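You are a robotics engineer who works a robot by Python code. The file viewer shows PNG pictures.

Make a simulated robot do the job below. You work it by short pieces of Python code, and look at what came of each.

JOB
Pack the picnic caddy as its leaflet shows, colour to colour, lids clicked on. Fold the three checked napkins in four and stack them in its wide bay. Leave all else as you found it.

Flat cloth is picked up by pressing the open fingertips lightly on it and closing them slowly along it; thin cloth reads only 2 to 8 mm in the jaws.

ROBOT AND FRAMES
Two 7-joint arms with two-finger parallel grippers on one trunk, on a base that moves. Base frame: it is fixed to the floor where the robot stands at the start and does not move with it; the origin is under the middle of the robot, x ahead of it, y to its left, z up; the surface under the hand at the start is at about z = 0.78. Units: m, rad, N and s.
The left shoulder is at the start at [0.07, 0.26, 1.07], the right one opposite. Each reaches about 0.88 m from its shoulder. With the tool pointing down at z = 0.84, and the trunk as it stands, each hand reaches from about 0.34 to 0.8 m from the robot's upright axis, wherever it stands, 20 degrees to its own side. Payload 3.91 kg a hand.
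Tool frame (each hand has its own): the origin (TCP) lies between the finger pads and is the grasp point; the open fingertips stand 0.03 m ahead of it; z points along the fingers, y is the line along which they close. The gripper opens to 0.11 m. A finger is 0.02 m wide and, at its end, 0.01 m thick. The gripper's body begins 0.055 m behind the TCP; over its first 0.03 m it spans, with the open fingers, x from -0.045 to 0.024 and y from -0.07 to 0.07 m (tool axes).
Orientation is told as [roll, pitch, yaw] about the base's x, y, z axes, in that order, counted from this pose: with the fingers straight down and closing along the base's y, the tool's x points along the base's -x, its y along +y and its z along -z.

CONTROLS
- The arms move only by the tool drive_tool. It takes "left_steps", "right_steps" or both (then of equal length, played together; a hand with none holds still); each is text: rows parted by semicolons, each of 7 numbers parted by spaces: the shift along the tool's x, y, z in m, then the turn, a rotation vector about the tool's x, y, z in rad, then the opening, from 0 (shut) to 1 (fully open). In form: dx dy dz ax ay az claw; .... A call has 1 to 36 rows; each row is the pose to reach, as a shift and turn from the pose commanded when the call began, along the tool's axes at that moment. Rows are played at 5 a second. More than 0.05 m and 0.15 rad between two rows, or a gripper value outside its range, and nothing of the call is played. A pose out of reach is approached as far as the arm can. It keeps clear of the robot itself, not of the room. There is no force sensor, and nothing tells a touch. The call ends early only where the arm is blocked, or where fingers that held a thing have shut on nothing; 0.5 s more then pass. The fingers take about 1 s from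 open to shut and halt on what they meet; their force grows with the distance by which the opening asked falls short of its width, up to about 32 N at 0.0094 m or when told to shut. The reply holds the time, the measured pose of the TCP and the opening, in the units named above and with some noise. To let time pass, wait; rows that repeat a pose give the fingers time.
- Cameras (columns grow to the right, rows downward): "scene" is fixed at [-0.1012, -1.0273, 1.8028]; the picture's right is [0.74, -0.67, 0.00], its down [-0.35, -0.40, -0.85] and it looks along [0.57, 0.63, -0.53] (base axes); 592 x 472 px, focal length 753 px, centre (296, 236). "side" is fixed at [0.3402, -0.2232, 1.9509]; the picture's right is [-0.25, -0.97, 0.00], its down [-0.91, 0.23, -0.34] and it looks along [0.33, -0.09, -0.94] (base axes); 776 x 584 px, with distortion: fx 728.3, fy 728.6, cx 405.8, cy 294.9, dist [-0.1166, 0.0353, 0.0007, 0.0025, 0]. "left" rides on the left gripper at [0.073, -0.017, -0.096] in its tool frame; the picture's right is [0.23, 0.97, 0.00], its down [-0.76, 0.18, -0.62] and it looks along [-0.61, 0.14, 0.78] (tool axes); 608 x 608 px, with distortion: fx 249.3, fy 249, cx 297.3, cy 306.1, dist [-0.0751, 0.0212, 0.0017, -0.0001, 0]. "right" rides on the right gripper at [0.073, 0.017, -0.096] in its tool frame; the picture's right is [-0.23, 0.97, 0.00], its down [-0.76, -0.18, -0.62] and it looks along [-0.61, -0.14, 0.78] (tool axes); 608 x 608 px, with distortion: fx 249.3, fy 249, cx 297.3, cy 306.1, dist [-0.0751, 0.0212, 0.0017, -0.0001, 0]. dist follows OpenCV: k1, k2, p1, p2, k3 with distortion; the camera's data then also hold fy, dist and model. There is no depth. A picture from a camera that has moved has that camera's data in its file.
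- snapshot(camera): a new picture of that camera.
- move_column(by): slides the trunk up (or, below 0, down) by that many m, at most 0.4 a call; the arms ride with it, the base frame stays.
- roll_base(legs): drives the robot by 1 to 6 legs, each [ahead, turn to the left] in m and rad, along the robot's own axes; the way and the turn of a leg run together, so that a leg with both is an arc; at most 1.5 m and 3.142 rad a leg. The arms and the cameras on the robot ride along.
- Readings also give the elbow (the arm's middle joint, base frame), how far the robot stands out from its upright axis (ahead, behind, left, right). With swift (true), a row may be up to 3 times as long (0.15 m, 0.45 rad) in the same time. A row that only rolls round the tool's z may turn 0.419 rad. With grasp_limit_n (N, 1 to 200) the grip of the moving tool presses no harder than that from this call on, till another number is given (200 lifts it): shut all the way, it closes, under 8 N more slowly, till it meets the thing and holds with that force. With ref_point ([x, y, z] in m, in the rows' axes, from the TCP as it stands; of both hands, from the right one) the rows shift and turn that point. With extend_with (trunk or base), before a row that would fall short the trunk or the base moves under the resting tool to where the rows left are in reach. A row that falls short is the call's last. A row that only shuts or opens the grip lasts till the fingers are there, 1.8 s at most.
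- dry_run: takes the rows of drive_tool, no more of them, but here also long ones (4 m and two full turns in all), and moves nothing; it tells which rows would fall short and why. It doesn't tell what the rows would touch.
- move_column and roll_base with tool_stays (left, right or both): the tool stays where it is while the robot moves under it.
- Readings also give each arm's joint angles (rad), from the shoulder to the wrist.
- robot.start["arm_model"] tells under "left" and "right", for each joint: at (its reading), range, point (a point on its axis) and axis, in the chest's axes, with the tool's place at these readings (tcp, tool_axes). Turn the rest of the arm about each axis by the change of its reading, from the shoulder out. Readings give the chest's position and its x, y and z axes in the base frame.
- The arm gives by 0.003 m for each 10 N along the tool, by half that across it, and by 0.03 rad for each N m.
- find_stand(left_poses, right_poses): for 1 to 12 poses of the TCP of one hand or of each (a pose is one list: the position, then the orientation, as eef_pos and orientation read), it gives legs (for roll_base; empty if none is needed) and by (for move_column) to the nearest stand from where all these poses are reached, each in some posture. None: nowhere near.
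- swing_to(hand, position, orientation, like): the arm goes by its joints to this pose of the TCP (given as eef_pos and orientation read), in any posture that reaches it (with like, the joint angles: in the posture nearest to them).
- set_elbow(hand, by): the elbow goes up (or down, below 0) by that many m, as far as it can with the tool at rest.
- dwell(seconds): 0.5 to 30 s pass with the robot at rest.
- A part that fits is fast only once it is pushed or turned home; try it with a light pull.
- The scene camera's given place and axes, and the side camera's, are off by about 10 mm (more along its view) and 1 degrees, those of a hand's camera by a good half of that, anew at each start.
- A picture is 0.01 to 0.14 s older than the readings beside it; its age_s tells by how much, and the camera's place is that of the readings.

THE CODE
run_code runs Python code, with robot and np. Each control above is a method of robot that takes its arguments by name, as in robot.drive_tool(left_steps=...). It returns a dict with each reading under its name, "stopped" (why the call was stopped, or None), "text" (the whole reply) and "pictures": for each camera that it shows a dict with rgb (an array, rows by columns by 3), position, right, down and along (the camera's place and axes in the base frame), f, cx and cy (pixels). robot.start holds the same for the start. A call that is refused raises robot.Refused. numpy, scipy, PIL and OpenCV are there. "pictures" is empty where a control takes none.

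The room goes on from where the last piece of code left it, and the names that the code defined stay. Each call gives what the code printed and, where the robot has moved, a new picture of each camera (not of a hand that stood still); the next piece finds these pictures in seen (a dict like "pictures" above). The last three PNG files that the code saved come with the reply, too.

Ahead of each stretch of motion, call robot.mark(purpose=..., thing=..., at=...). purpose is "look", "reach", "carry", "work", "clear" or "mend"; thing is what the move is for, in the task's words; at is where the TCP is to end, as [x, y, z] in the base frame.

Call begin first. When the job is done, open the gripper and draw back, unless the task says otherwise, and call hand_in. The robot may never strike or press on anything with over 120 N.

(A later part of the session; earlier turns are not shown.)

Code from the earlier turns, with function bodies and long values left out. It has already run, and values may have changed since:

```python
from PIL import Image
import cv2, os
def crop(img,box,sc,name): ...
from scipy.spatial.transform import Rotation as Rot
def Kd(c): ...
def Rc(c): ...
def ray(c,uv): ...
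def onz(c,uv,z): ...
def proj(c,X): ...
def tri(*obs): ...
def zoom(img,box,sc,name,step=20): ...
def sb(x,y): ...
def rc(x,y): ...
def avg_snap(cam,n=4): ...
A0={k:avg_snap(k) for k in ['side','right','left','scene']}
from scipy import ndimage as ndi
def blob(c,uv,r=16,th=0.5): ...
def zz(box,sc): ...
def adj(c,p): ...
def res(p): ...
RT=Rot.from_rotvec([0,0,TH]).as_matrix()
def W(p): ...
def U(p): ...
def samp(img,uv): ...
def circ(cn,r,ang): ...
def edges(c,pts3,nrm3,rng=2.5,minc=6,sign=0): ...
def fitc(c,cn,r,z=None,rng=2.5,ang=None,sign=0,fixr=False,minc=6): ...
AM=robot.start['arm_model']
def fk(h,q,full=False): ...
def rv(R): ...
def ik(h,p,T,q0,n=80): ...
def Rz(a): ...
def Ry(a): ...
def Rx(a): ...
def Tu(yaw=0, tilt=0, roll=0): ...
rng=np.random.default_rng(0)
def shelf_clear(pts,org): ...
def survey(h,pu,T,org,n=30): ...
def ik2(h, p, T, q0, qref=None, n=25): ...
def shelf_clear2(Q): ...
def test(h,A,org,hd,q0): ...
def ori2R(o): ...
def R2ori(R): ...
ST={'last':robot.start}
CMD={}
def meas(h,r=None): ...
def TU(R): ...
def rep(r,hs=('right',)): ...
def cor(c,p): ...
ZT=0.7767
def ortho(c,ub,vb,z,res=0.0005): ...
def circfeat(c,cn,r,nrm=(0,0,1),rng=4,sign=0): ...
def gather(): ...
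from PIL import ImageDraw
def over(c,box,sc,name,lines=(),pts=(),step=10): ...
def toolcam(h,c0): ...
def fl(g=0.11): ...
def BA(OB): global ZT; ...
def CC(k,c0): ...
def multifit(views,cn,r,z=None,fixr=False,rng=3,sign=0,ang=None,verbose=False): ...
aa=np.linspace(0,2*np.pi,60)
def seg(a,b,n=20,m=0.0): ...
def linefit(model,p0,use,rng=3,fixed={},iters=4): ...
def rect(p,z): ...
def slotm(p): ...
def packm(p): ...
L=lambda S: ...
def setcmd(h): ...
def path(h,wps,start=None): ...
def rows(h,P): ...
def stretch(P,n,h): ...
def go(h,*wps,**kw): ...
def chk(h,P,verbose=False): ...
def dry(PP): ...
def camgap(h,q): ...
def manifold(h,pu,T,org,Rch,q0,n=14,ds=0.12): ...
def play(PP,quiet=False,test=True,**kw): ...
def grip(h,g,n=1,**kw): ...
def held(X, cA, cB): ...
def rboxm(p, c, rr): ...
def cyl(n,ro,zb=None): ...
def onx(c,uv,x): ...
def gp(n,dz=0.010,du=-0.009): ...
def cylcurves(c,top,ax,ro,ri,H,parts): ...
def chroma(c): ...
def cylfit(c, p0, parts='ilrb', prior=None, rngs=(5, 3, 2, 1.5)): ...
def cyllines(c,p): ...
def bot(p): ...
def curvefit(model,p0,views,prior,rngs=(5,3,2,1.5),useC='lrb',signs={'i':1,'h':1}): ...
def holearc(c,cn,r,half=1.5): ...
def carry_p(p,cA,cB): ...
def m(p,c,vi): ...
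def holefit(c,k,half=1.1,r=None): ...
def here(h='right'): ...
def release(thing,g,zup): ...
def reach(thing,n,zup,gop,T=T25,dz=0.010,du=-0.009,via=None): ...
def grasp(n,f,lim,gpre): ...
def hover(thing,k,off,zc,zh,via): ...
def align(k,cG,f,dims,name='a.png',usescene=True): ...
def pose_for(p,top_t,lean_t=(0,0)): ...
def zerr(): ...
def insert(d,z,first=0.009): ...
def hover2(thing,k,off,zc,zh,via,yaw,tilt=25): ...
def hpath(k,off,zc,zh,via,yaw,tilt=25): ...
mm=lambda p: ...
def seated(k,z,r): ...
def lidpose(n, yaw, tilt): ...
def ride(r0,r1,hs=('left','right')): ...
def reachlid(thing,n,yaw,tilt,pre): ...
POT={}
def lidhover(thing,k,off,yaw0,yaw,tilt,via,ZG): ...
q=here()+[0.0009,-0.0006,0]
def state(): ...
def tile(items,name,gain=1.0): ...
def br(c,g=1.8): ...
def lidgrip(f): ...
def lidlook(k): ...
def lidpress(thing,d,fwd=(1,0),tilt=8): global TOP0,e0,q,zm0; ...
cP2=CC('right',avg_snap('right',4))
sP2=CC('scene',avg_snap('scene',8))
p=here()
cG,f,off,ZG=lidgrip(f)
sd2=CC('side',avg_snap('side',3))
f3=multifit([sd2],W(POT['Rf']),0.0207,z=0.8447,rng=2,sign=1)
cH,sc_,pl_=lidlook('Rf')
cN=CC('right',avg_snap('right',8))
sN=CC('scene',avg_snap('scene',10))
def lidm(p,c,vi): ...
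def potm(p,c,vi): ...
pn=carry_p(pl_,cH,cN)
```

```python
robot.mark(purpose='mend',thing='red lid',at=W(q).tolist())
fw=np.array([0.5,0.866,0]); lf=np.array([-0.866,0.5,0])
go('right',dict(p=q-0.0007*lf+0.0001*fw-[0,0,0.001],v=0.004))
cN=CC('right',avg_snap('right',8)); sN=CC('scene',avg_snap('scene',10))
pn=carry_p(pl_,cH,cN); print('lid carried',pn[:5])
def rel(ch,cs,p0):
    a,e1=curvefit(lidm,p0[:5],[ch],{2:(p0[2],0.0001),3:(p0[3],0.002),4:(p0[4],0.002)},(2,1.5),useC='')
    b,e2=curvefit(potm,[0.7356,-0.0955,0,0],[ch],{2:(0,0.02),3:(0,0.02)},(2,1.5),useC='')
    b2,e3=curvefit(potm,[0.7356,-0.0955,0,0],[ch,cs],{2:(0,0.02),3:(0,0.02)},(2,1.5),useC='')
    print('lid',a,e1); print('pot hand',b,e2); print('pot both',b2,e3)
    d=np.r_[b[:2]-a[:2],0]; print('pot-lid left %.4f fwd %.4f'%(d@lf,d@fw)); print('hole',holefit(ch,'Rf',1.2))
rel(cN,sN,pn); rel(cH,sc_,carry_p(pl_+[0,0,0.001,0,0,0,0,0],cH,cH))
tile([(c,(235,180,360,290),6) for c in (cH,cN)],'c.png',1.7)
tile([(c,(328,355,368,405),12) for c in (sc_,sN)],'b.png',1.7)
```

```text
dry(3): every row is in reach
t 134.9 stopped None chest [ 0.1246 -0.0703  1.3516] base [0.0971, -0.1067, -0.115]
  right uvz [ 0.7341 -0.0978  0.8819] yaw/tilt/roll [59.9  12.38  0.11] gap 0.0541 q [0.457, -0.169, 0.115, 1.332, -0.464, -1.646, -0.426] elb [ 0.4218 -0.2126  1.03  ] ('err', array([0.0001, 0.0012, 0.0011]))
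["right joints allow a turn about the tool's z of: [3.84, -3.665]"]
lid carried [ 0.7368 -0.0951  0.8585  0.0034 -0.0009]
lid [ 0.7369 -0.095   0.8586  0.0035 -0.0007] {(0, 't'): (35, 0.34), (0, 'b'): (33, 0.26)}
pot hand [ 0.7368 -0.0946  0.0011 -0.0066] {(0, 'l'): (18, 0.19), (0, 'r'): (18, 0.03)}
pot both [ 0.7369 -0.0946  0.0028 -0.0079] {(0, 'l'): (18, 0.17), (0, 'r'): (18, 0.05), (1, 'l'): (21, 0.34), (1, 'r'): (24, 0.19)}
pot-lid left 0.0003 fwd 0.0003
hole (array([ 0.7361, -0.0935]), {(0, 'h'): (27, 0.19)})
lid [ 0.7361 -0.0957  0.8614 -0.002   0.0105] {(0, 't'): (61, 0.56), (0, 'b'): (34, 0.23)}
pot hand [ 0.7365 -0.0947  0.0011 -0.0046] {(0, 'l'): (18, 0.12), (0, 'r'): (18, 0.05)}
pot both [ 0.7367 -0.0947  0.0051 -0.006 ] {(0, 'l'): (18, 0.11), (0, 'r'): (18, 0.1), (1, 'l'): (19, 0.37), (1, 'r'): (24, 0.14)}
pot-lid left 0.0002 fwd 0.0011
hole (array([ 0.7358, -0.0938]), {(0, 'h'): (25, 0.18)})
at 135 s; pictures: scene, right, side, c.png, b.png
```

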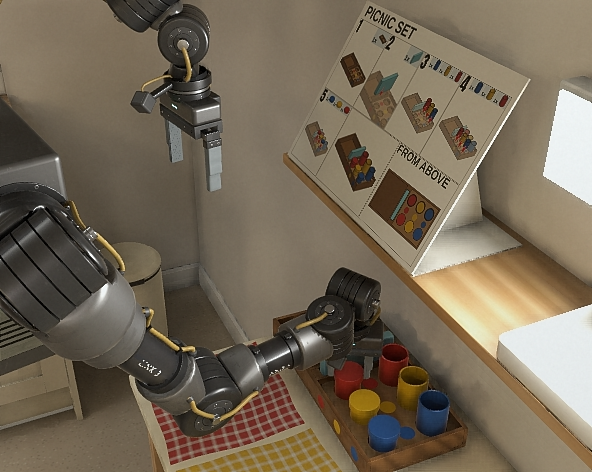

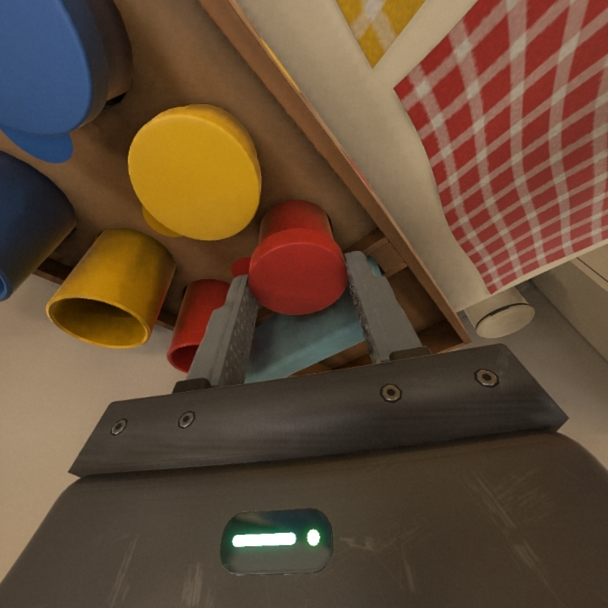

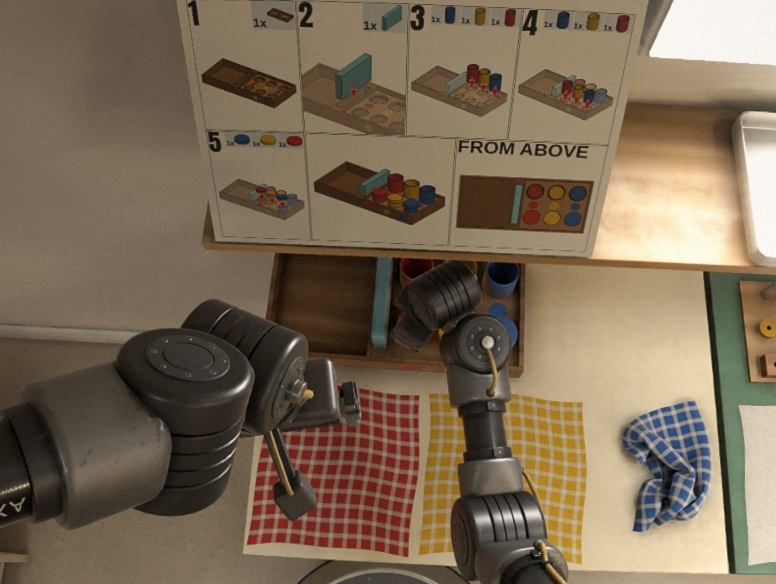

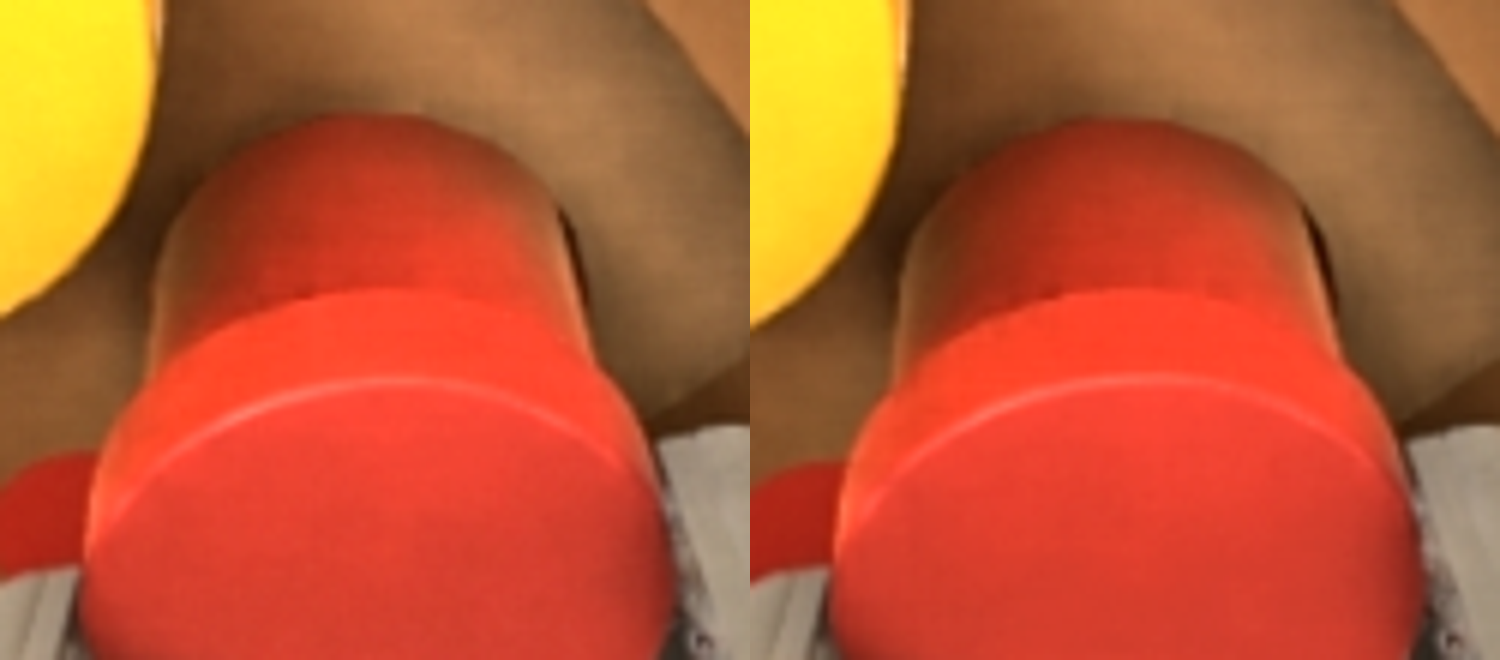

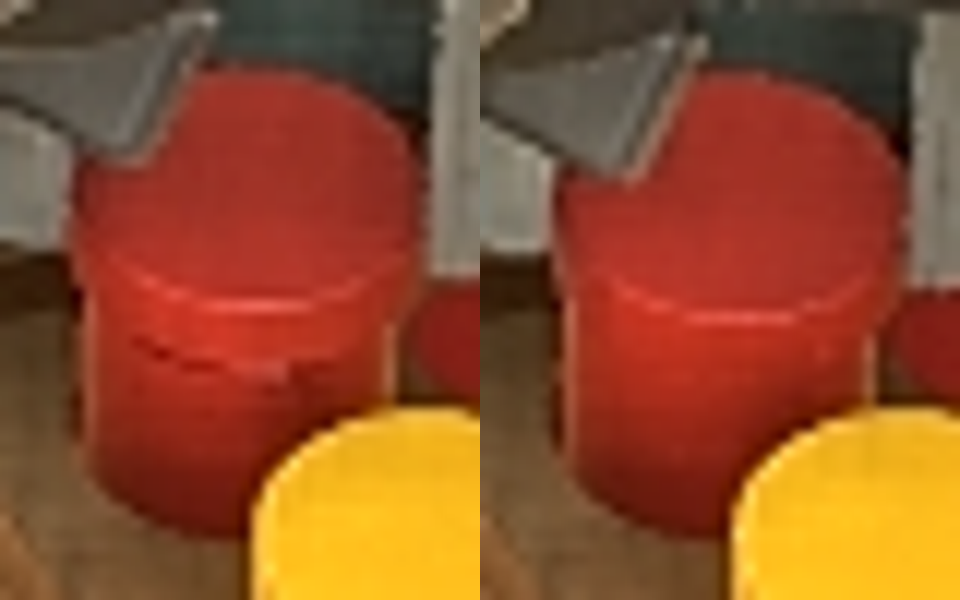

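```python
e0=zerr(); q=here()+0.0001*lf; zm0=meas('right')[0][2]; TOP0=0.8593
robot.mark(purpose='work',thing='red lid',at=W(q-[0,0,0.012]).tolist())
go('right',dict(p=q-[0,0,0.0055],v=0.002)); state()
if zerr()-e0<0.001:
    dn=TOP0-0.847; s=0.0018
    go('right',dict(p=q-[0,0,dn],v=0.003,r=0.0005),dict(p=q-s*fw-[0,0,dn+0.0142],v=0.004)); state()
    go('right',dict(p=q-[0.0,0,dn],v=0.006,r=0.001),dict(p=q+[0,0,0.0175-dn],v=0.006),quiet=True); state()
    cP2=CC('right',avg_snap('right',4)); sP2=CC('scene',avg_snap('scene',8))
    tile([(c,(328,355,368,405),12) for c in (sc_,sP2)],'b.png',1.7)
    tile([(c,(235,180,360,290),5) for c in (cH,cP2)],'c.png',1.7)
```

```text
dry(3): every row is in reach
t 135.8 stopped None chest [ 0.1247 -0.0704  1.3517] base [0.0971, -0.1067, -0.115]
  right uvz [ 0.7345 -0.0977  0.8766] yaw/tilt/roll [59.9  12.38  0.11] gap 0.0541 q [0.456, -0.164, 0.106, 1.316, -0.461, -1.628, -0.422] elb [ 0.4215 -0.2148  1.03  ] ('err', array([0.0005, 0.0013, 0.0013]))
["right joints allow a turn about the tool's z of: [3.665, -5.061]"]
   lid top 0.8540 force ~1 N
dry(6): every row is in reach
t 137.3 stopped None chest [ 0.1207 -0.0698  1.352 ] base [0.0971, -0.1067, -0.115]
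  right uvz [ 0.7339 -0.0978  0.8688] yaw/tilt/roll [60.02 13.01 -0.17] gap 0.0541 q [0.452, -0.152, 0.099, 1.288, -0.459, -1.585, -0.422] elb [ 0.4218 -0.2189  1.029 ] ('err', array([0.0008, 0.0028, 0.0145]))
["right joints allow a turn about the tool's z of: [2.269, -4.887]"]
   lid top 0.8462 force ~45 N
dry(6): every row is in reach
["right joints allow a turn about the tool's z of: [4.189, -3.491]"]
   lid top 0.8638 force ~-2 N
at 139 s; pictures: scene, right, side, b.png, c.png
```

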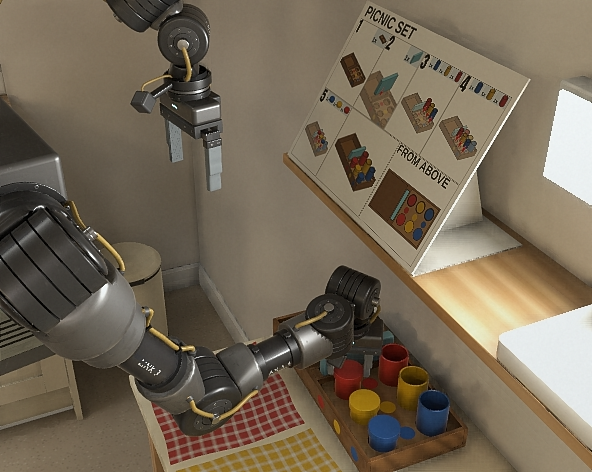

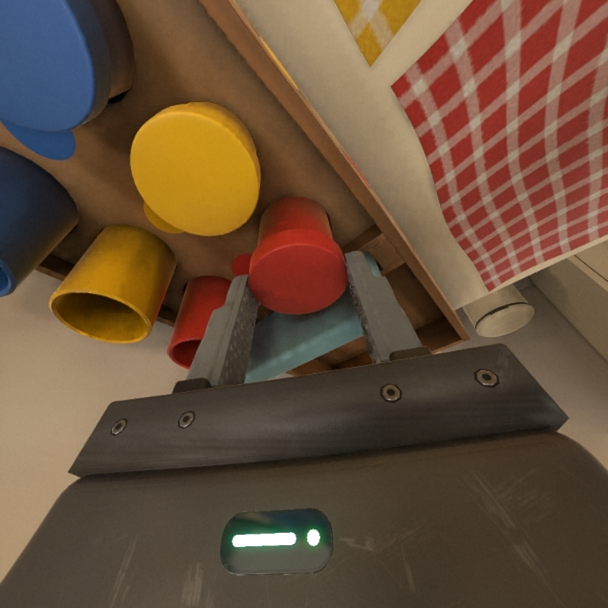

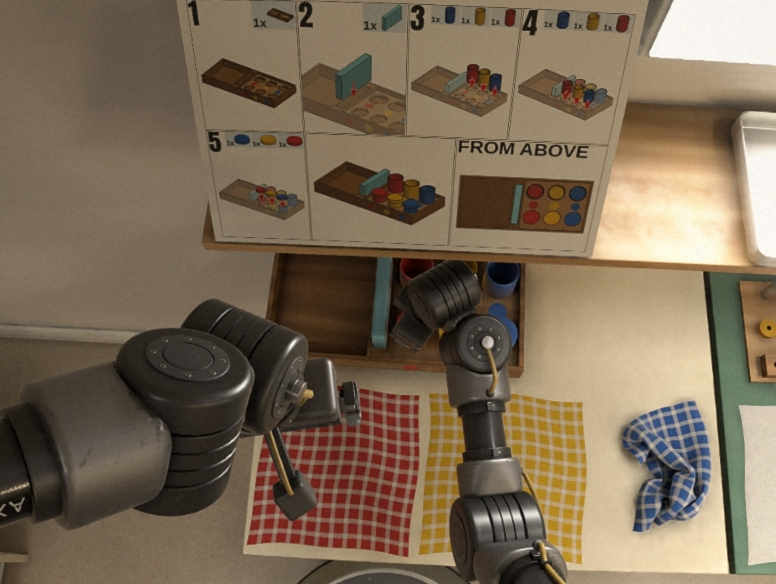

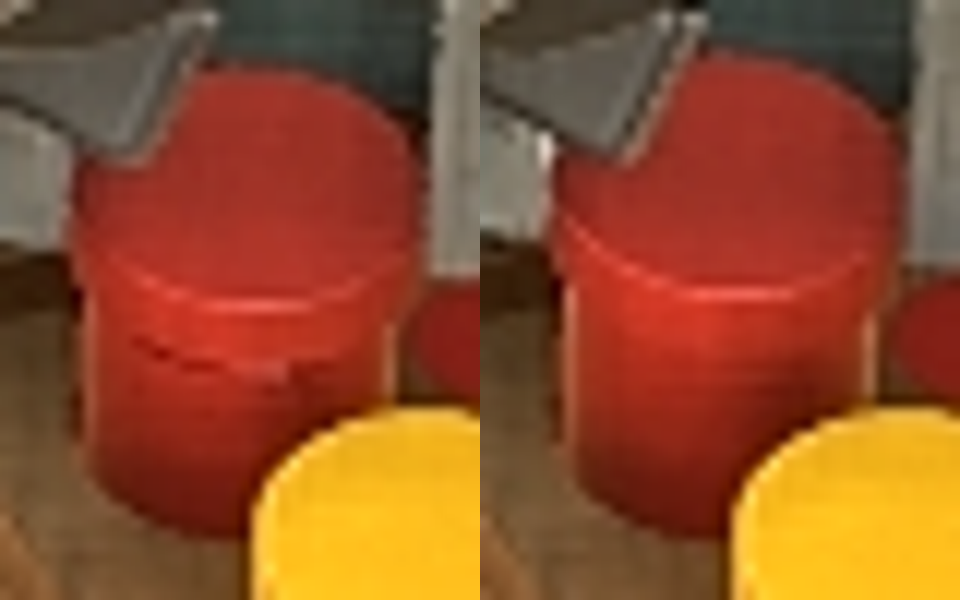

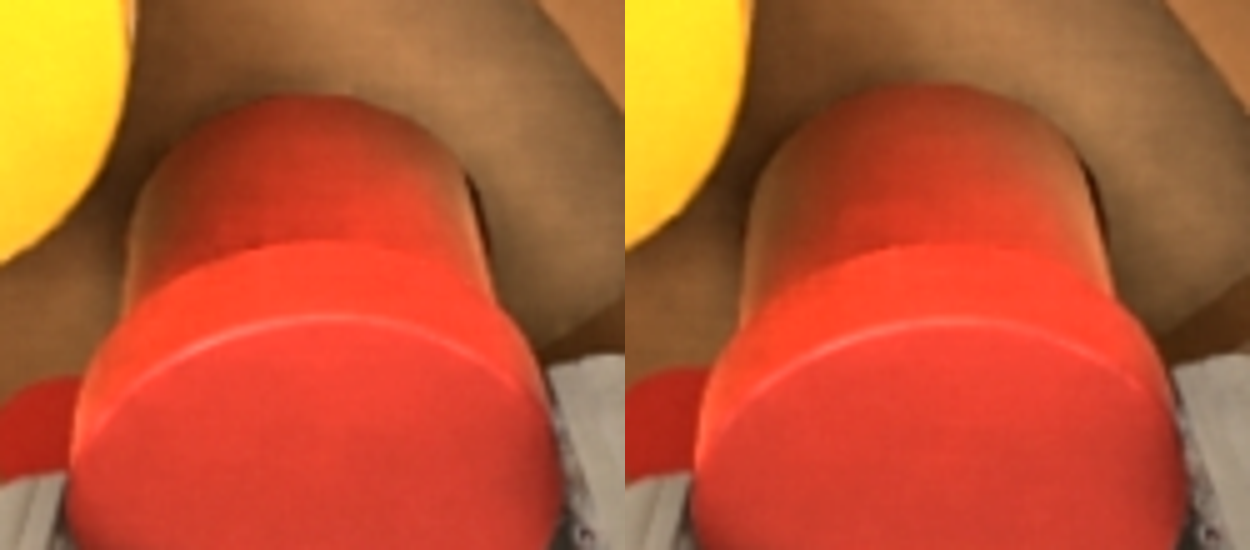

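```python
go('right',dict(p=q-[0,0,dn-0.0000],v=0.007),quiet=True); state()
release('red lid',0.062,0.90)
def TL(yaw,lean,tilt=0): return Ry(-np.radians(lean))@Tu(yaw,tilt)
def fam(h,pu,T,org,hd,seeds):
    Rb=Rz(np.radians(hd)); lo,hi=np.array(AM[h]['range']).T; out=[]
    for s in seeds:
        best=None
        for d7 in (0,1.5,-1.5):
            s2=np.array(s,float); s2[6]=np.clip(s2[6]+d7,-2.9,2.9)
            q,ok=ik2(h,(np.array(pu)-org)@Rb,Rb.T@T,s2,n=8)
            if ok and np.sign(q[5])==np.sign(s[5]):
                mg=min(np.minimum(q-lo,hi-q))
                if best is None or mg>best[0]: best=(mg,q)
        if best is None: out.append('X')
        else:
            q=best[1]; Q=fk(h,q,True)[2]@Rb.T+org
            out.append('m%.2f s%.2f c%.2f q2=%.1f q7=%.1f'%(best[0],shelf_clear2(Q),camgap(h,q)[1],q[1],q[6]))
    return out
LP=[('pinch',(0.515,0.10,0.808),TL(-90,0)),('top',(0.63,0.10,0.935),TL(-90,15)),('end',(0.53,0.10,0.812),TL(-90,25)),('p2',(0.567,0.016,0.81),TL(0,0)),('up',(0.62,0.05,0.96),TL(-90,30)),('bay0',(0.82,0.06,0.94),TL(-90,45)),('bay1',(0.73,0.06,0.82),TL(-90,35))]
RP=[('pinch',(0.515,-0.07,0.808),TL(90,0)),('top',(0.63,-0.07,0.935),TL(90,15)),('end',(0.53,-0.07,0.812),TL(90,25)),('p2',(0.567,0.016,0.81),TL(0,0)),('up',(0.62,0.05,0.96),TL(90,30)),('bay0',(0.82,0.06,0.94),TL(90,45)),('bay1',(0.73,0.06,0.82),TL(90,35))]
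for org,hd in ((np.array([0.125,-0.07,1.35]),11.7),(np.array([0.075,-0.08,1.33]),11.7)):
    print(org,hd)
    for n,pu,T in LP: print(' L',n,fam('left',pu,T,org,hd,[[0.3,0.2,0,1.6,0,-1.5,0],[1.6,0.2,-2.0,1.6,-0.6,0.3,-2.0]]))
    for n,pu,T in RP: print(' R',n,fam('right',pu,T,org,hd,[[0.3,0.2,0,1.6,0,-1.5,0]]))
```

```text
dry(3): every row is in reach
["right joints allow a turn about the tool's z of: [3.142, -4.887]"]
   lid top 0.8468 force ~-1 N
["right joints allow a turn about the tool's z of: [3.142, -4.887]"]
[ 0.125 -0.07   1.35 ] 11.7
 L pinch ['m0.27 s0.21 c0.11 q2=-0.0 q7=-1.3', 'X']
 L top ['m0.22 s0.09 c0.11 q2=-0.1 q7=-1.4', 'X']
 L end ['m0.70 s0.27 c0.12 q2=0.3 q7=-0.5', 'X']
 L p2 ['m0.21 s0.17 c0.10 q2=-0.2 q7=0.3', 'X']
 L up ['m0.37 s0.14 c0.11 q2=0.0 q7=-1.0', 'X']
 L bay0 ['m0.43 s0.05 c0.14 q2=0.0 q7=-0.3', 'X']
 L bay1 ['m0.46 s0.16 c0.14 q2=0.1 q7=-0.4', 'X']
 R pinch ['m0.26 s0.21 c0.10 q2=-0.0 q7=-1.0']
 R top ['m0.12 s0.09 c0.08 q2=-0.0 q7=-0.8']
 R end ['m0.48 s0.23 c0.11 q2=0.3 q7=0.4']
 R p2 ['m0.23 s0.17 c0.11 q2=-0.2 q7=0.6']
 R up ['m0.21 s0.14 c0.08 q2=0.0 q7=-0.4']
 R bay0 ['m0.37 s0.04 c0.12 q2=-0.0 q7=-0.1']
 R bay1 ['m0.33 s0.15 c0.13 q2=-0.1 q7=-0.1']
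[ 0.075 -0.08   1.33 ] 11.7
 L pinch ['m0.25 s0.21 c0.12 q2=-0.1 q7=-1.4', 'X']
 L top ['m0.24 s0.09 c0.12 q2=-0.1 q7=-1.4', 'X']
 L end ['m0.61 s0.27 c0.12 q2=0.2 q7=-0.5', 'X']
 L p2 ['m0.17 s0.17 c0.11 q2=-0.2 q7=0.7', 'X']
 L up ['m0.36 s0.14 c0.11 q2=-0.0 q7=-1.1', 'X']
 L bay0 ['m0.33 s0.05 c0.15 q2=-0.1 q7=-0.4', 'X']
 L bay1 ['m0.38 s0.16 c0.15 q2=-0.0 q7=-0.4', 'X']
 R pinch ['m0.22 s0.21 c0.10 q2=-0.1 q7=-1.0']
 R top ['m0.13 s0.09 c0.08 q2=-0.1 q7=-0.8']
 R end ['m0.48 s0.24 c0.11 q2=0.2 q7=0.3']
 R p2 ['m0.18 s0.17 c0.12 q2=-0.2 q7=1.0']
 R up ['m0.26 s0.14 c0.09 q2=-0.0 q7=-0.6']
 R bay0 ['m0.26 s0.04 c0.14 q2=-0.1 q7=-0.1']
 R bay1 ['m0.23 s0.15 c0.14 q2=-0.2 q7=-0.1']
at 141 s; pictures: scene, right, side
```

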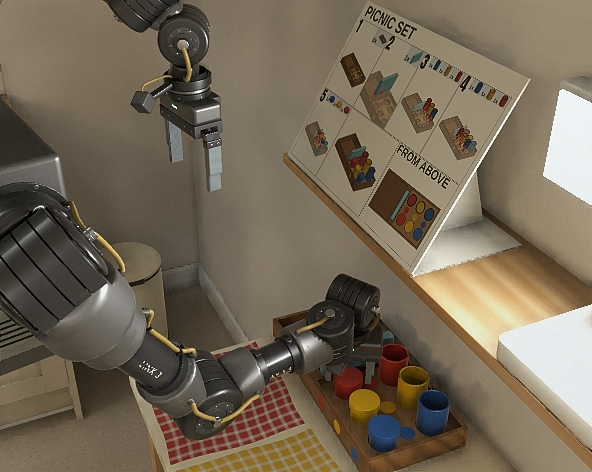

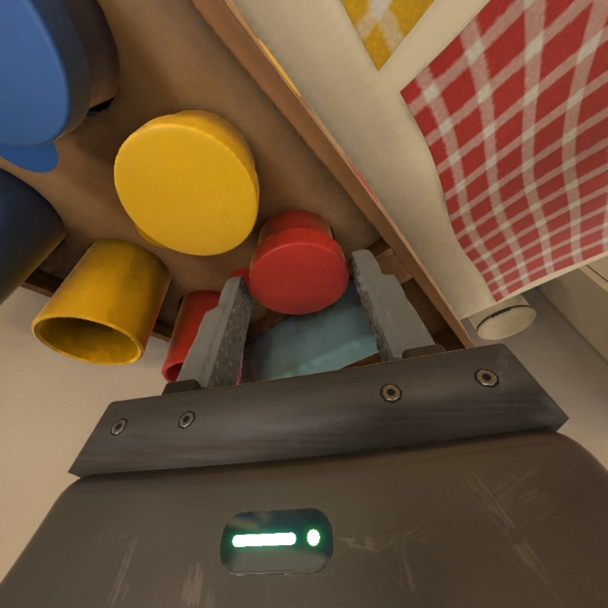

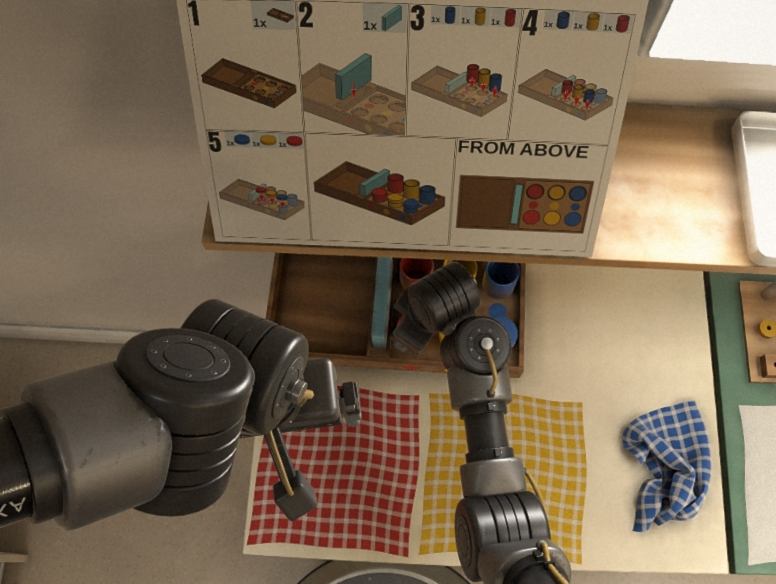

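```python
r=ST['last']; Rch=Rot.from_matrix(np.array(r['chest axes']).T).as_matrix(); o=np.array(r['chest position']); q0=np.array(r['left_joint angles'])
def swingdev(h,q0,q1):
    Ps=[fk(h,q0+(q1-q0)*s,True) for s in np.linspace(0,1,15)]; X=np.array([p[0] for p in Ps]); a,b=X[0],X[-1]; d=(b-a)/np.linalg.norm(b-a)
    t=np.clip((X-a)@d,0,np.linalg.norm(b-a)); dev=np.linalg.norm(X-a-t[:,None]*d,axis=1).max(); XU=U(X@Rch.T+o)
    return dev,min(a[2],b[2])-X[:,2].min(),XU[:,0].max(),X[:,0].min()
res_=[]
lo,hi=np.array(AM['left']['range']).T
for i in range(4000):
    q1=np.array([rng.uniform(-0.3,1.3),rng.uniform(0,1.2),rng.uniform(-1.3,0.5),rng.uniform(1.2,2.3),rng.uniform(-1.2,1.2),rng.uniform(-1.7,-0.3),rng.uniform(-2.4,0.3)])
    p,T=fk('left',q1); pu=U(Rch@p+o)
    if not(0.35<pu[0]<0.62 and 0.05<pu[1]<0.4 and 0.88<pu[2]<1.15 and T[2,2]<-0.5): continue
    dv=swingdev('left',q0,q1); res_.append((dv,q1,pu,TU(Rch@T)))
res_.sort(key=lambda a:a[0][0])
print(len(res_))
for dv,q1,pu,t in res_[:10]: print(np.round(dv,3),q1.round(2),pu.round(3),t)
for pu,T in (((0.52,0.25,1.0),Tu(0,50)),((0.50,0.2,0.95),Tu(-20,35)),((0.48,0.2,0.9),Tu(-20,15))):
    q=q0.copy(); p0,Rl=meas('left'); okk=True
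    for s in np.linspace(0,1,12)[1:]:
        q,ok=ik2('left',(p0+(W(pu)-p0)*s-o)@Rch,Rch.T@Rot.from_rotvec(s*rv(RT@T@Rl.T)).as_matrix()@Rl,q,n=2); okk&=ok
    M=manifold('left',pu,T,o,Rch,q,n=40,ds=0.2); print(pu,okk,q.round(2))
    for qq in M[::4]: print('    ',qq.round(2),fk('left',qq,True)[2][3].round(2),round(camgap('left',qq)[1],3))
```

```text
144
[0.079 0.    0.503 0.289] [ 0.55  1.03 -1.09  2.29 -1.09 -0.34 -0.77] [0.361 0.213 0.93 ] [-174.27   -1.37   28.75]
[0.085 0.    0.611 0.387] [ 1.    0.84 -1.15  2.17 -0.98 -0.66 -1.93] [0.596 0.213 1.059] [111.01 -34.79 -28.44]
[0.085 0.    0.55  0.386] [ 0.74  1.09 -1.25  2.13 -0.78 -0.32  0.02] [0.462 0.255 0.944] [-120.17   15.61   30.31]
[0.094 0.    0.551 0.369] [ 0.74  0.71 -0.94  2.21 -1.08 -0.52  0.27] [0.536 0.125 1.027] [-123.76   16.37   42.14]
[0.094 0.    0.556 0.361] [ 0.51  1.   -0.97  2.29 -0.51 -0.54 -1.87] [0.516 0.196 1.021] [151.84 -53.55   7.88]
[0.094 0.    0.591 0.387] [ 0.93  0.66 -1.27  2.04 -1.13 -0.72 -0.09] [0.556 0.166 0.955] [-138.63   -9.94   27.6 ]
[0.1   0.    0.614 0.363] [ 0.36  1.07 -0.76  2.17 -0.39 -0.55 -1.82] [0.558 0.296 1.022] [171.74 -55.3    9.73]
[0.101 0.    0.54  0.356] [ 0.34  1.13 -0.96  2.18 -0.69 -0.43 -2.17] [0.419 0.266 0.917] [130.6  -34.29  -0.97]
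[0.101 0.    0.578 0.378] [ 0.49  1.18 -1.19  2.18 -0.2  -0.5   0.08] [0.492 0.285 0.959] [-94.84  22.68  43.51]
[0.104 0.    0.619 0.387] [ 0.81  0.86 -1.08  2.02 -0.94 -0.58 -0.62] [0.577 0.242 0.978] [-147.24  -19.08   31.32]
(0.52, 0.25, 1.0) False [ 1.56  0.26 -2.55  2.36 -1.45 -1.5  -2.43]
(0.5, 0.2, 0.95) False [ 0.66  0.43 -0.54  2.49 -1.45 -0.69 -2.98]
(0.48, 0.2, 0.9) False [ 1.02  0.45 -1.39  2.37 -1.45 -0.68 -2.98]
at 141 s; pictures: none, as the robot has not moved
```

```python
cand=[]
for pu in ((0.51,0.16,0.90),(0.52,0.2,0.93)):
    for lean,tilt in ((20,0),(30,10),(40,15)):
        T=TL(-90,lean,tilt); M=manifold('left',pu,T,o,Rch,[0.1,0.4,-0.4,2.1,-0.3,-1.2,-0.5],n=25,ds=0.15)
        for qq in M[::3]:
            if min(np.minimum(qq-lo,hi-qq))>0.15:
                dv=swingdev('left',q0,qq); cand.append((dv[0],pu,lean,tilt,qq,dv))
cand.sort(key=lambda a:a[0])
for d_,pu,lean,tilt,qq,dv in cand[:24:2]: print(pu,lean,tilt,qq.round(2),np.round(dv,3),U(Rch@fk('left',qq,True)[2][3]+o).round(2))
```

```text
(0.52, 0.2, 0.93) 30 10 [ 1.45  0.64 -2.31  2.14 -0.34 -0.83  0.76] [0.086 0.    0.589 0.387] [0.4  0.47 1.29]
(0.51, 0.16, 0.9) 30 10 [ 1.33  0.54 -2.27  2.1  -0.34 -0.93  0.79] [0.092 0.    0.587 0.387] [0.42 0.43 1.25]
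(0.51, 0.16, 0.9) 30 10 [ 1.13  0.65 -1.95  2.1  -0.53 -0.95  0.67] [0.098 0.    0.585 0.387] [0.38 0.46 1.21]
(0.52, 0.2, 0.93) 40 15 [ 1.07  0.87 -1.97  2.15 -0.02 -0.83  0.12] [0.105 0.    0.59  0.387] [0.31 0.51 1.21]
(0.51, 0.16, 0.9) 30 10 [ 0.91  0.69 -1.62  2.09 -0.7  -0.97  0.57] [0.108 0.    0.583 0.387] [0.34 0.46 1.16]
(0.51, 0.16, 0.9) 40 15 [ 1.13  0.69 -2.23  2.1   0.26 -0.92  0.09] [0.113 0.    0.589 0.387] [0.36 0.47 1.2 ]
(0.51, 0.16, 0.9) 40 15 [ 0.91  0.77 -1.9   2.1   0.09 -0.91 -0.01] [0.121 0.    0.588 0.387] [0.31 0.48 1.17]
(0.52, 0.2, 0.93) 40 15 [ 0.61  0.89 -1.29  2.15 -0.36 -0.84  0.01] [0.121 0.    0.59  0.386] [0.24 0.5  1.14]
(0.51, 0.16, 0.9) 40 15 [ 0.68  0.8  -1.56  2.1  -0.07 -0.91 -0.11] [0.13  0.    0.589 0.387] [0.27 0.48 1.13]
(0.51, 0.16, 0.9) 40 15 [ 0.45  0.77 -1.22  2.1  -0.23 -0.92 -0.2 ] [0.141 0.    0.59  0.377] [0.22 0.46 1.09]
(0.51, 0.16, 0.9) 30 10 [ 0.29  0.49 -0.64  2.07 -1.23 -1.09  0.26] [0.154 0.    0.587 0.37 ] [0.23 0.38 1.03]
(0.52, 0.2, 0.93) 40 15 [ 0.08  0.52 -0.33  2.13 -0.99 -0.91 -0.2 ] [0.159 0.    0.602 0.332] [0.16 0.39 1.02]
at 141 s; pictures: none, as the robot has not moved
```

```python
p=here()
robot.mark(purpose='reach',thing='red napkin',at=W((0.515,-0.07,0.81)).tolist())
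P_=path('right',[dict(p=(p[0],p[1],0.895),r=0.008,v=0.02),dict(p=(0.64,-0.12,0.892),T=TL(75,12),r=0.03),dict(p=(0.55,-0.13,0.875),T=TL(90,15),g=0.052)])
chk('right',P_); play({'right':P_})
robot.mark(purpose='reach',thing='red napkin',at=W((0.515,0.10,0.81)).tolist())
pu=(0.51,0.16,0.90); T=TL(-90,30,10)
for like in ([0.29,0.49,-0.64,2.07,-1.23,-1.09,0.26],[0.6,0.65,-1.15,2.08,-0.92,-1.02,0.42],[0.91,0.69,-1.62,2.09,-0.7,-0.97,0.57]):
    try:
        r=rep(robot.swing_to(hand='left',position=W(pu).tolist(),orientation=R2ori(RT@T),like=like),('left','right')); CMD['left']=(W(pu),RT@T); break
    except robot.Refused as e: print('refused',e)
```

```text
rows 9 bad [] margin 0.22 shelf 0.040 elbow z 0.98
dry(9): every row is in reach
t 143.8 stopped None chest [ 0.1248 -0.0703  1.3515] base [0.0971, -0.1067, -0.115]
  right uvz [ 0.5502 -0.1288  0.8752] yaw/tilt/roll [ 90.04  -0.4  -15.3 ] gap 0.053 q [0.005, 0.077, -0.386, 1.988, -0.433, -1.765, -0.559] elb [ 0.2791 -0.3223  0.974 ] ('err', array([0.0002, 0.0012, 0.0002]))
["right joints allow a turn about the tool's z of: [4.014, -2.618]"]
t 148.8 stopped None chest [ 0.1246 -0.0703  1.3521] base [0.0971, -0.1067, -0.115]
  left uvz [0.5104 0.1601 0.8997] yaw/tilt/roll [-95.08   8.71  30.31] gap 0.11 q [0.298, 0.503, -0.66, 2.063, -1.211, -1.08, 0.258] elb [0.2278 0.3857 1.034 ] ('err', array([ 0.007 ,  0.1473, -0.3898]))
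  right uvz [ 0.55   -0.1286  0.8751] yaw/tilt/roll [ 90.04  -0.4  -15.3 ] gap 0.053 q [0.005, 0.077, -0.386, 1.986, -0.435, -1.763, -0.555] elb [ 0.2791 -0.3223  0.974 ] ('err', array([0.    , 0.0014, 0.0001]))
at 149 s; pictures: scene, right, left, side
```

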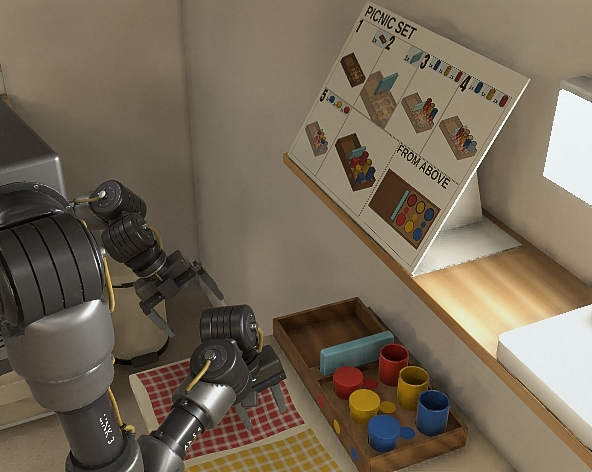

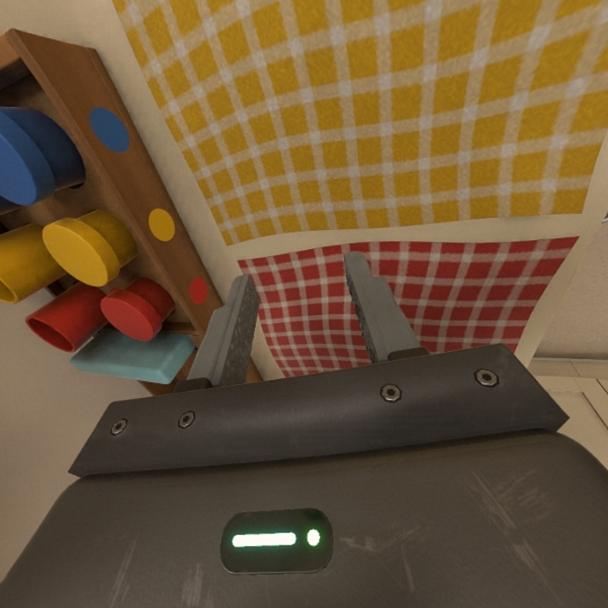

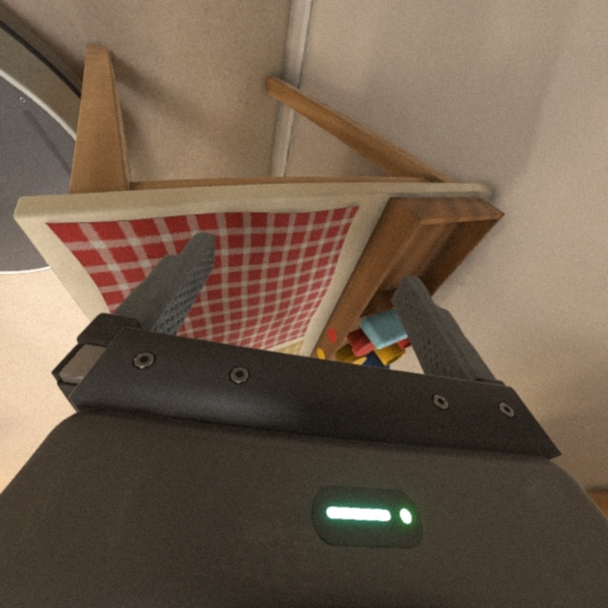

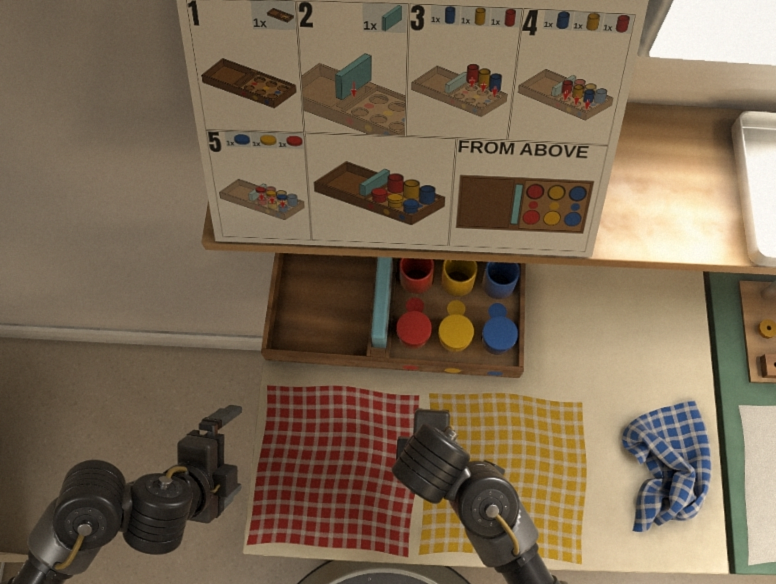

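```python
def oview(c,ub,vb,z,name,res=0.0005,pts=(),gain=1.2):
    im=Image.fromarray(np.clip(ortho(c,ub,vb,z,res)*gain,0,255).astype(np.uint8)); d=ImageDraw.Draw(im)
    for u in np.arange(np.ceil(ub[0]*50)/50,ub[1],0.02):
        y=(ub[1]-u)/res; d.line([(0,y),(8,y)],fill=(0,255,0)); d.text((10,y-5),'%.2f'%u,fill=(0,90,0))
    for v in np.arange(np.ceil(vb[0]*50)/50,vb[1],0.02):
        x=(vb[1]-v)/res; d.line([(x,0),(x,8)],fill=(0,255,0)); d.text((x-12,10),'%.2f'%v,fill=(0,90,0))
    for p in pts:
        x,y=(vb[1]-p[1])/res,(ub[1]-p[0])/res; d.ellipse([x-4,y-4,x+4,y+4],outline=(0,255,255),width=2)
    im.save(name)
def napmask(c,col,ub,vb,z,res=0.001):
    a=ortho(c,ub,vb,z,res).astype(float); R_,G_,B_=a[...,0],a[...,1],a[...,2]
    m={'red':(G_<0.5*R_)&(R_>50),'yellow':(B_<0.42*R_)&(G_>0.62*R_)&(R_>70),'blue':(B_>R_*1.1)}[col]
    m=cv2.morphologyEx(m.astype(np.uint8),cv2.MORPH_CLOSE,np.ones((13,13),np.uint8))
    l,n=ndi.label(m); m=l==(1+np.argmax(ndi.sum(m,l,range(1,n+1)))); return ndi.binary_fill_holes(m)
def extents(c,col,ub,vb,z,vs=(),us=()):
    m=napmask(c,col,ub,vb,z); print('area',m.sum()*1e-6)
    for v in vs:
        i=np.where(m[:,int(round((vb[1]-v)*1000))])[0]; a,b=ub[1]-i.max()*.001,ub[1]-i.min()*.001; print(' v',v,'u %.3f..%.3f mid %.4f'%(a,b,(a+b)/2))
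    for u in us:
        i=np.where(m[int(round((ub[1]-u)*1000))])[0]; a,b=vb[1]-i.max()*.001,vb[1]-i.min()*.001; print(' u',u,'v %.3f..%.3f mid %.4f'%(a,b,(a+b)/2))
s0=CC('side',A0['side'])
extents(s0,'red',(0.36,0.67),(-0.13,0.17),ZT+.001,(0.12,0.10,0.06,0.015,-0.03,-0.07,-0.09),(0.42,0.515,0.62))
extents(sd2,'yellow',(0.36,0.67),(-0.40,-0.11),ZT+.001,(-0.15,-0.17,-0.21,-0.25,-0.29,-0.33,-0.36),(0.42,0.52,0.62))
oview(s0,(0.36,0.70),(-0.40,0.17),ZT+.001,'a.png',0.0006)
```

```text
area 0.060724999999999994
 v 0.12 u 0.401..0.641 mid 0.5210
 v 0.1 u 0.400..0.641 mid 0.5205
 v 0.06 u 0.400..0.645 mid 0.5225
 v 0.015 u 0.398..0.649 mid 0.5235
 v -0.03 u 0.399..0.643 mid 0.5210
 v -0.07 u 0.397..0.640 mid 0.5185
 v -0.09 u 0.394..0.641 mid 0.5175
 u 0.42 v -0.106..0.137 mid 0.0155
 u 0.515 v -0.114..0.137 mid 0.0115
 u 0.62 v -0.109..0.135 mid 0.0130
area 0.05606
 v -0.15 u 0.401..0.647 mid 0.5240
 v -0.17 u 0.403..0.648 mid 0.5255
 v -0.21 u 0.404..0.650 mid 0.5270
 v -0.25 u 0.403..0.654 mid 0.5285
 v -0.29 u 0.403..0.650 mid 0.5265
 v -0.33 u 0.402..0.646 mid 0.5240
 v -0.36 u 0.399..0.490 mid 0.4445
 u 0.42 v -0.371..-0.127 mid -0.2490
 u 0.52 v -0.346..-0.128 mid -0.2370
 u 0.62 v -0.350..-0.130 mid -0.2400
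at 149 s; pictures: a.png
```

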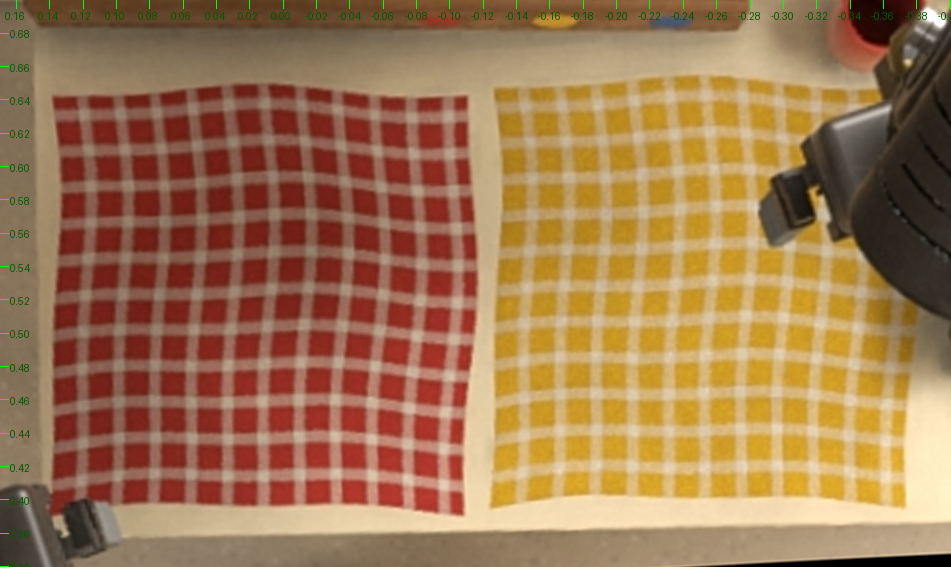

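```python
LR=('left','right')
def go2(wl,wr,**kw): return play({'left':path('left',wl),'right':path('right',wr)},**kw)
def errs():
    return {h:U(meas(h)[0]-CMD[h][0]) for h in LR}
pL=np.array([0.5205,0.095,0.8165]); pR=np.array([0.5185,-0.071,0.8165])
robot.mark(purpose='reach',thing='red napkin',at=W(pR-[0,0,0.008]).tolist())
go2([dict(p=pL+[0,0.005,0.03],T=TL(-90,3),g=0.052,r=0.015),dict(p=pL,T=TL(-90,0),v=0.012)],[dict(p=pR+[0.003,-0.005,0.03],T=TL(90,3),r=0.015),dict(p=pR,T=TL(90,0),v=0.012)])
```

```text
dry(8): every row is in reach
t 150.8 stopped None chest [ 0.125  -0.0706  1.3517] base [0.0971, -0.1067, -0.115]
  left uvz [0.5206 0.0945 0.8161] yaw/tilt/roll [-89.87  -0.    -0.11] gap 0.0524 q [0.962, 0.208, -1.597, 1.454, -1.326, -0.569, 0.981] elb [0.433  0.3076 1.136 ] ('err', array([ 0.0001, -0.0005, -0.0004]))
  right uvz [ 0.5192 -0.07    0.8163] yaw/tilt/roll [90.1  -0.11 -0.4 ] gap 0.053 q [0.035, -0.091, -0.368, 1.698, -0.393, -1.772, -0.611] elb [ 0.2779 -0.2584  0.977 ] ('err', array([ 0.0007,  0.001 , -0.0002]))
["left joints allow a turn about the tool's z of: [4.363, -2.094]", "right joints allow a turn about the tool's z of: [0.175, -0.873]"]
at 151 s; pictures: scene, right, left, side
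```

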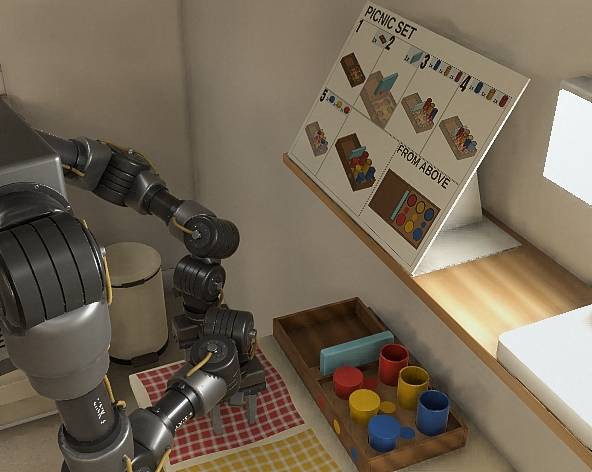

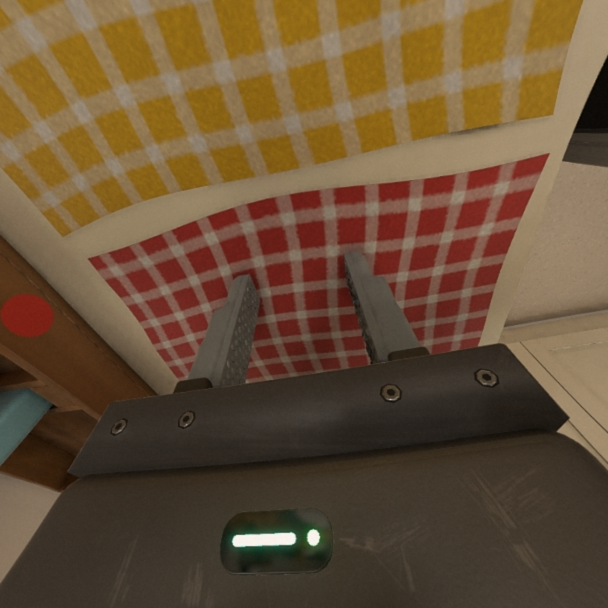

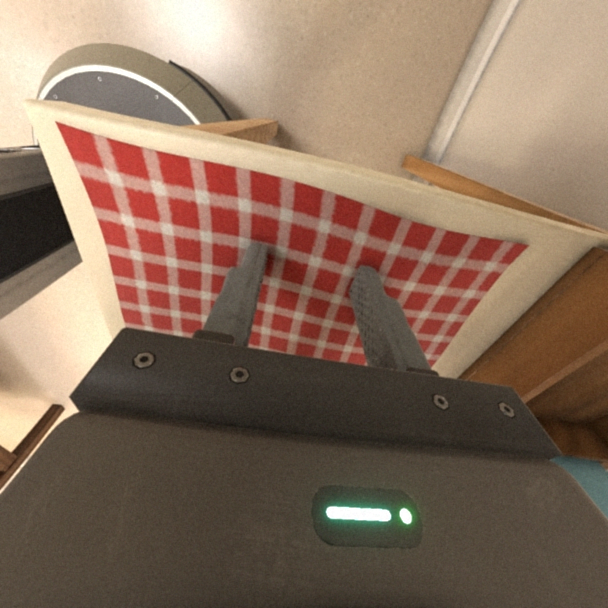

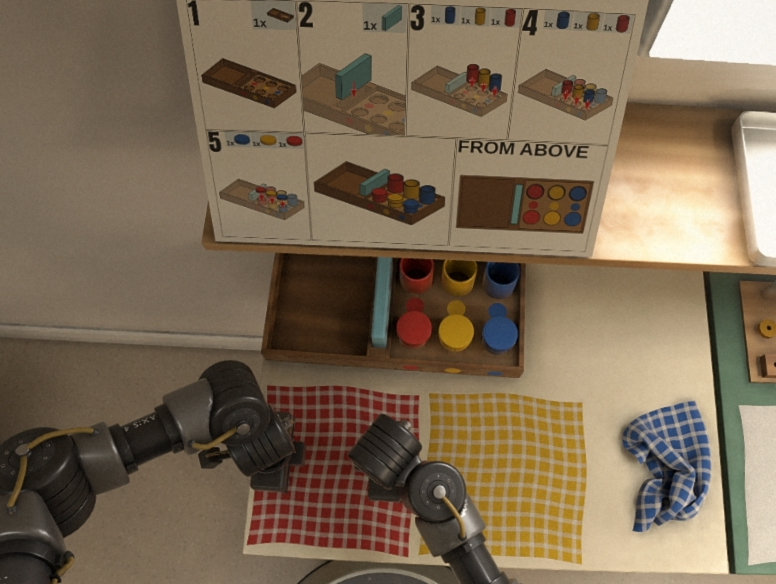

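```python
for h in LR: setcmd(h)
go2([dict(p=[pL[0],pL[1],0.8075],T=TL(-90,0),v=0.004)],[dict(p=[pR[0],pR[1],0.8075],T=TL(90,0),v=0.004)])
```

```text
dry(3): every row is in reach
t 152.0 stopped None chest [ 0.1233 -0.0706  1.3525] base [0.0971, -0.1067, -0.115]
  left uvz [0.5206 0.0949 0.8108] yaw/tilt/roll [-89.87   0.11   0.  ] gap 0.0524 q [0.988, 0.201, -1.667, 1.44, -1.265, -0.534, 0.981] elb [0.4377 0.306  1.143 ] ('err', array([ 0.0001, -0.0001,  0.0033]))
  right uvz [ 0.518  -0.0702  0.811 ] yaw/tilt/roll [90.04 -0.17  0.  ] gap 0.0502 q [0.038, -0.089, -0.368, 1.674, -0.393, -1.758, -0.609] elb [ 0.2792 -0.2591  0.978 ] ('err', array([-0.0005,  0.0008,  0.0035]))
["left joints allow a turn about the tool's z of: [4.363, -2.094]", "right joints allow a turn about the tool's z of: [4.712, -1.047]"]
at 152 s; pictures: scene, right, left, side
```

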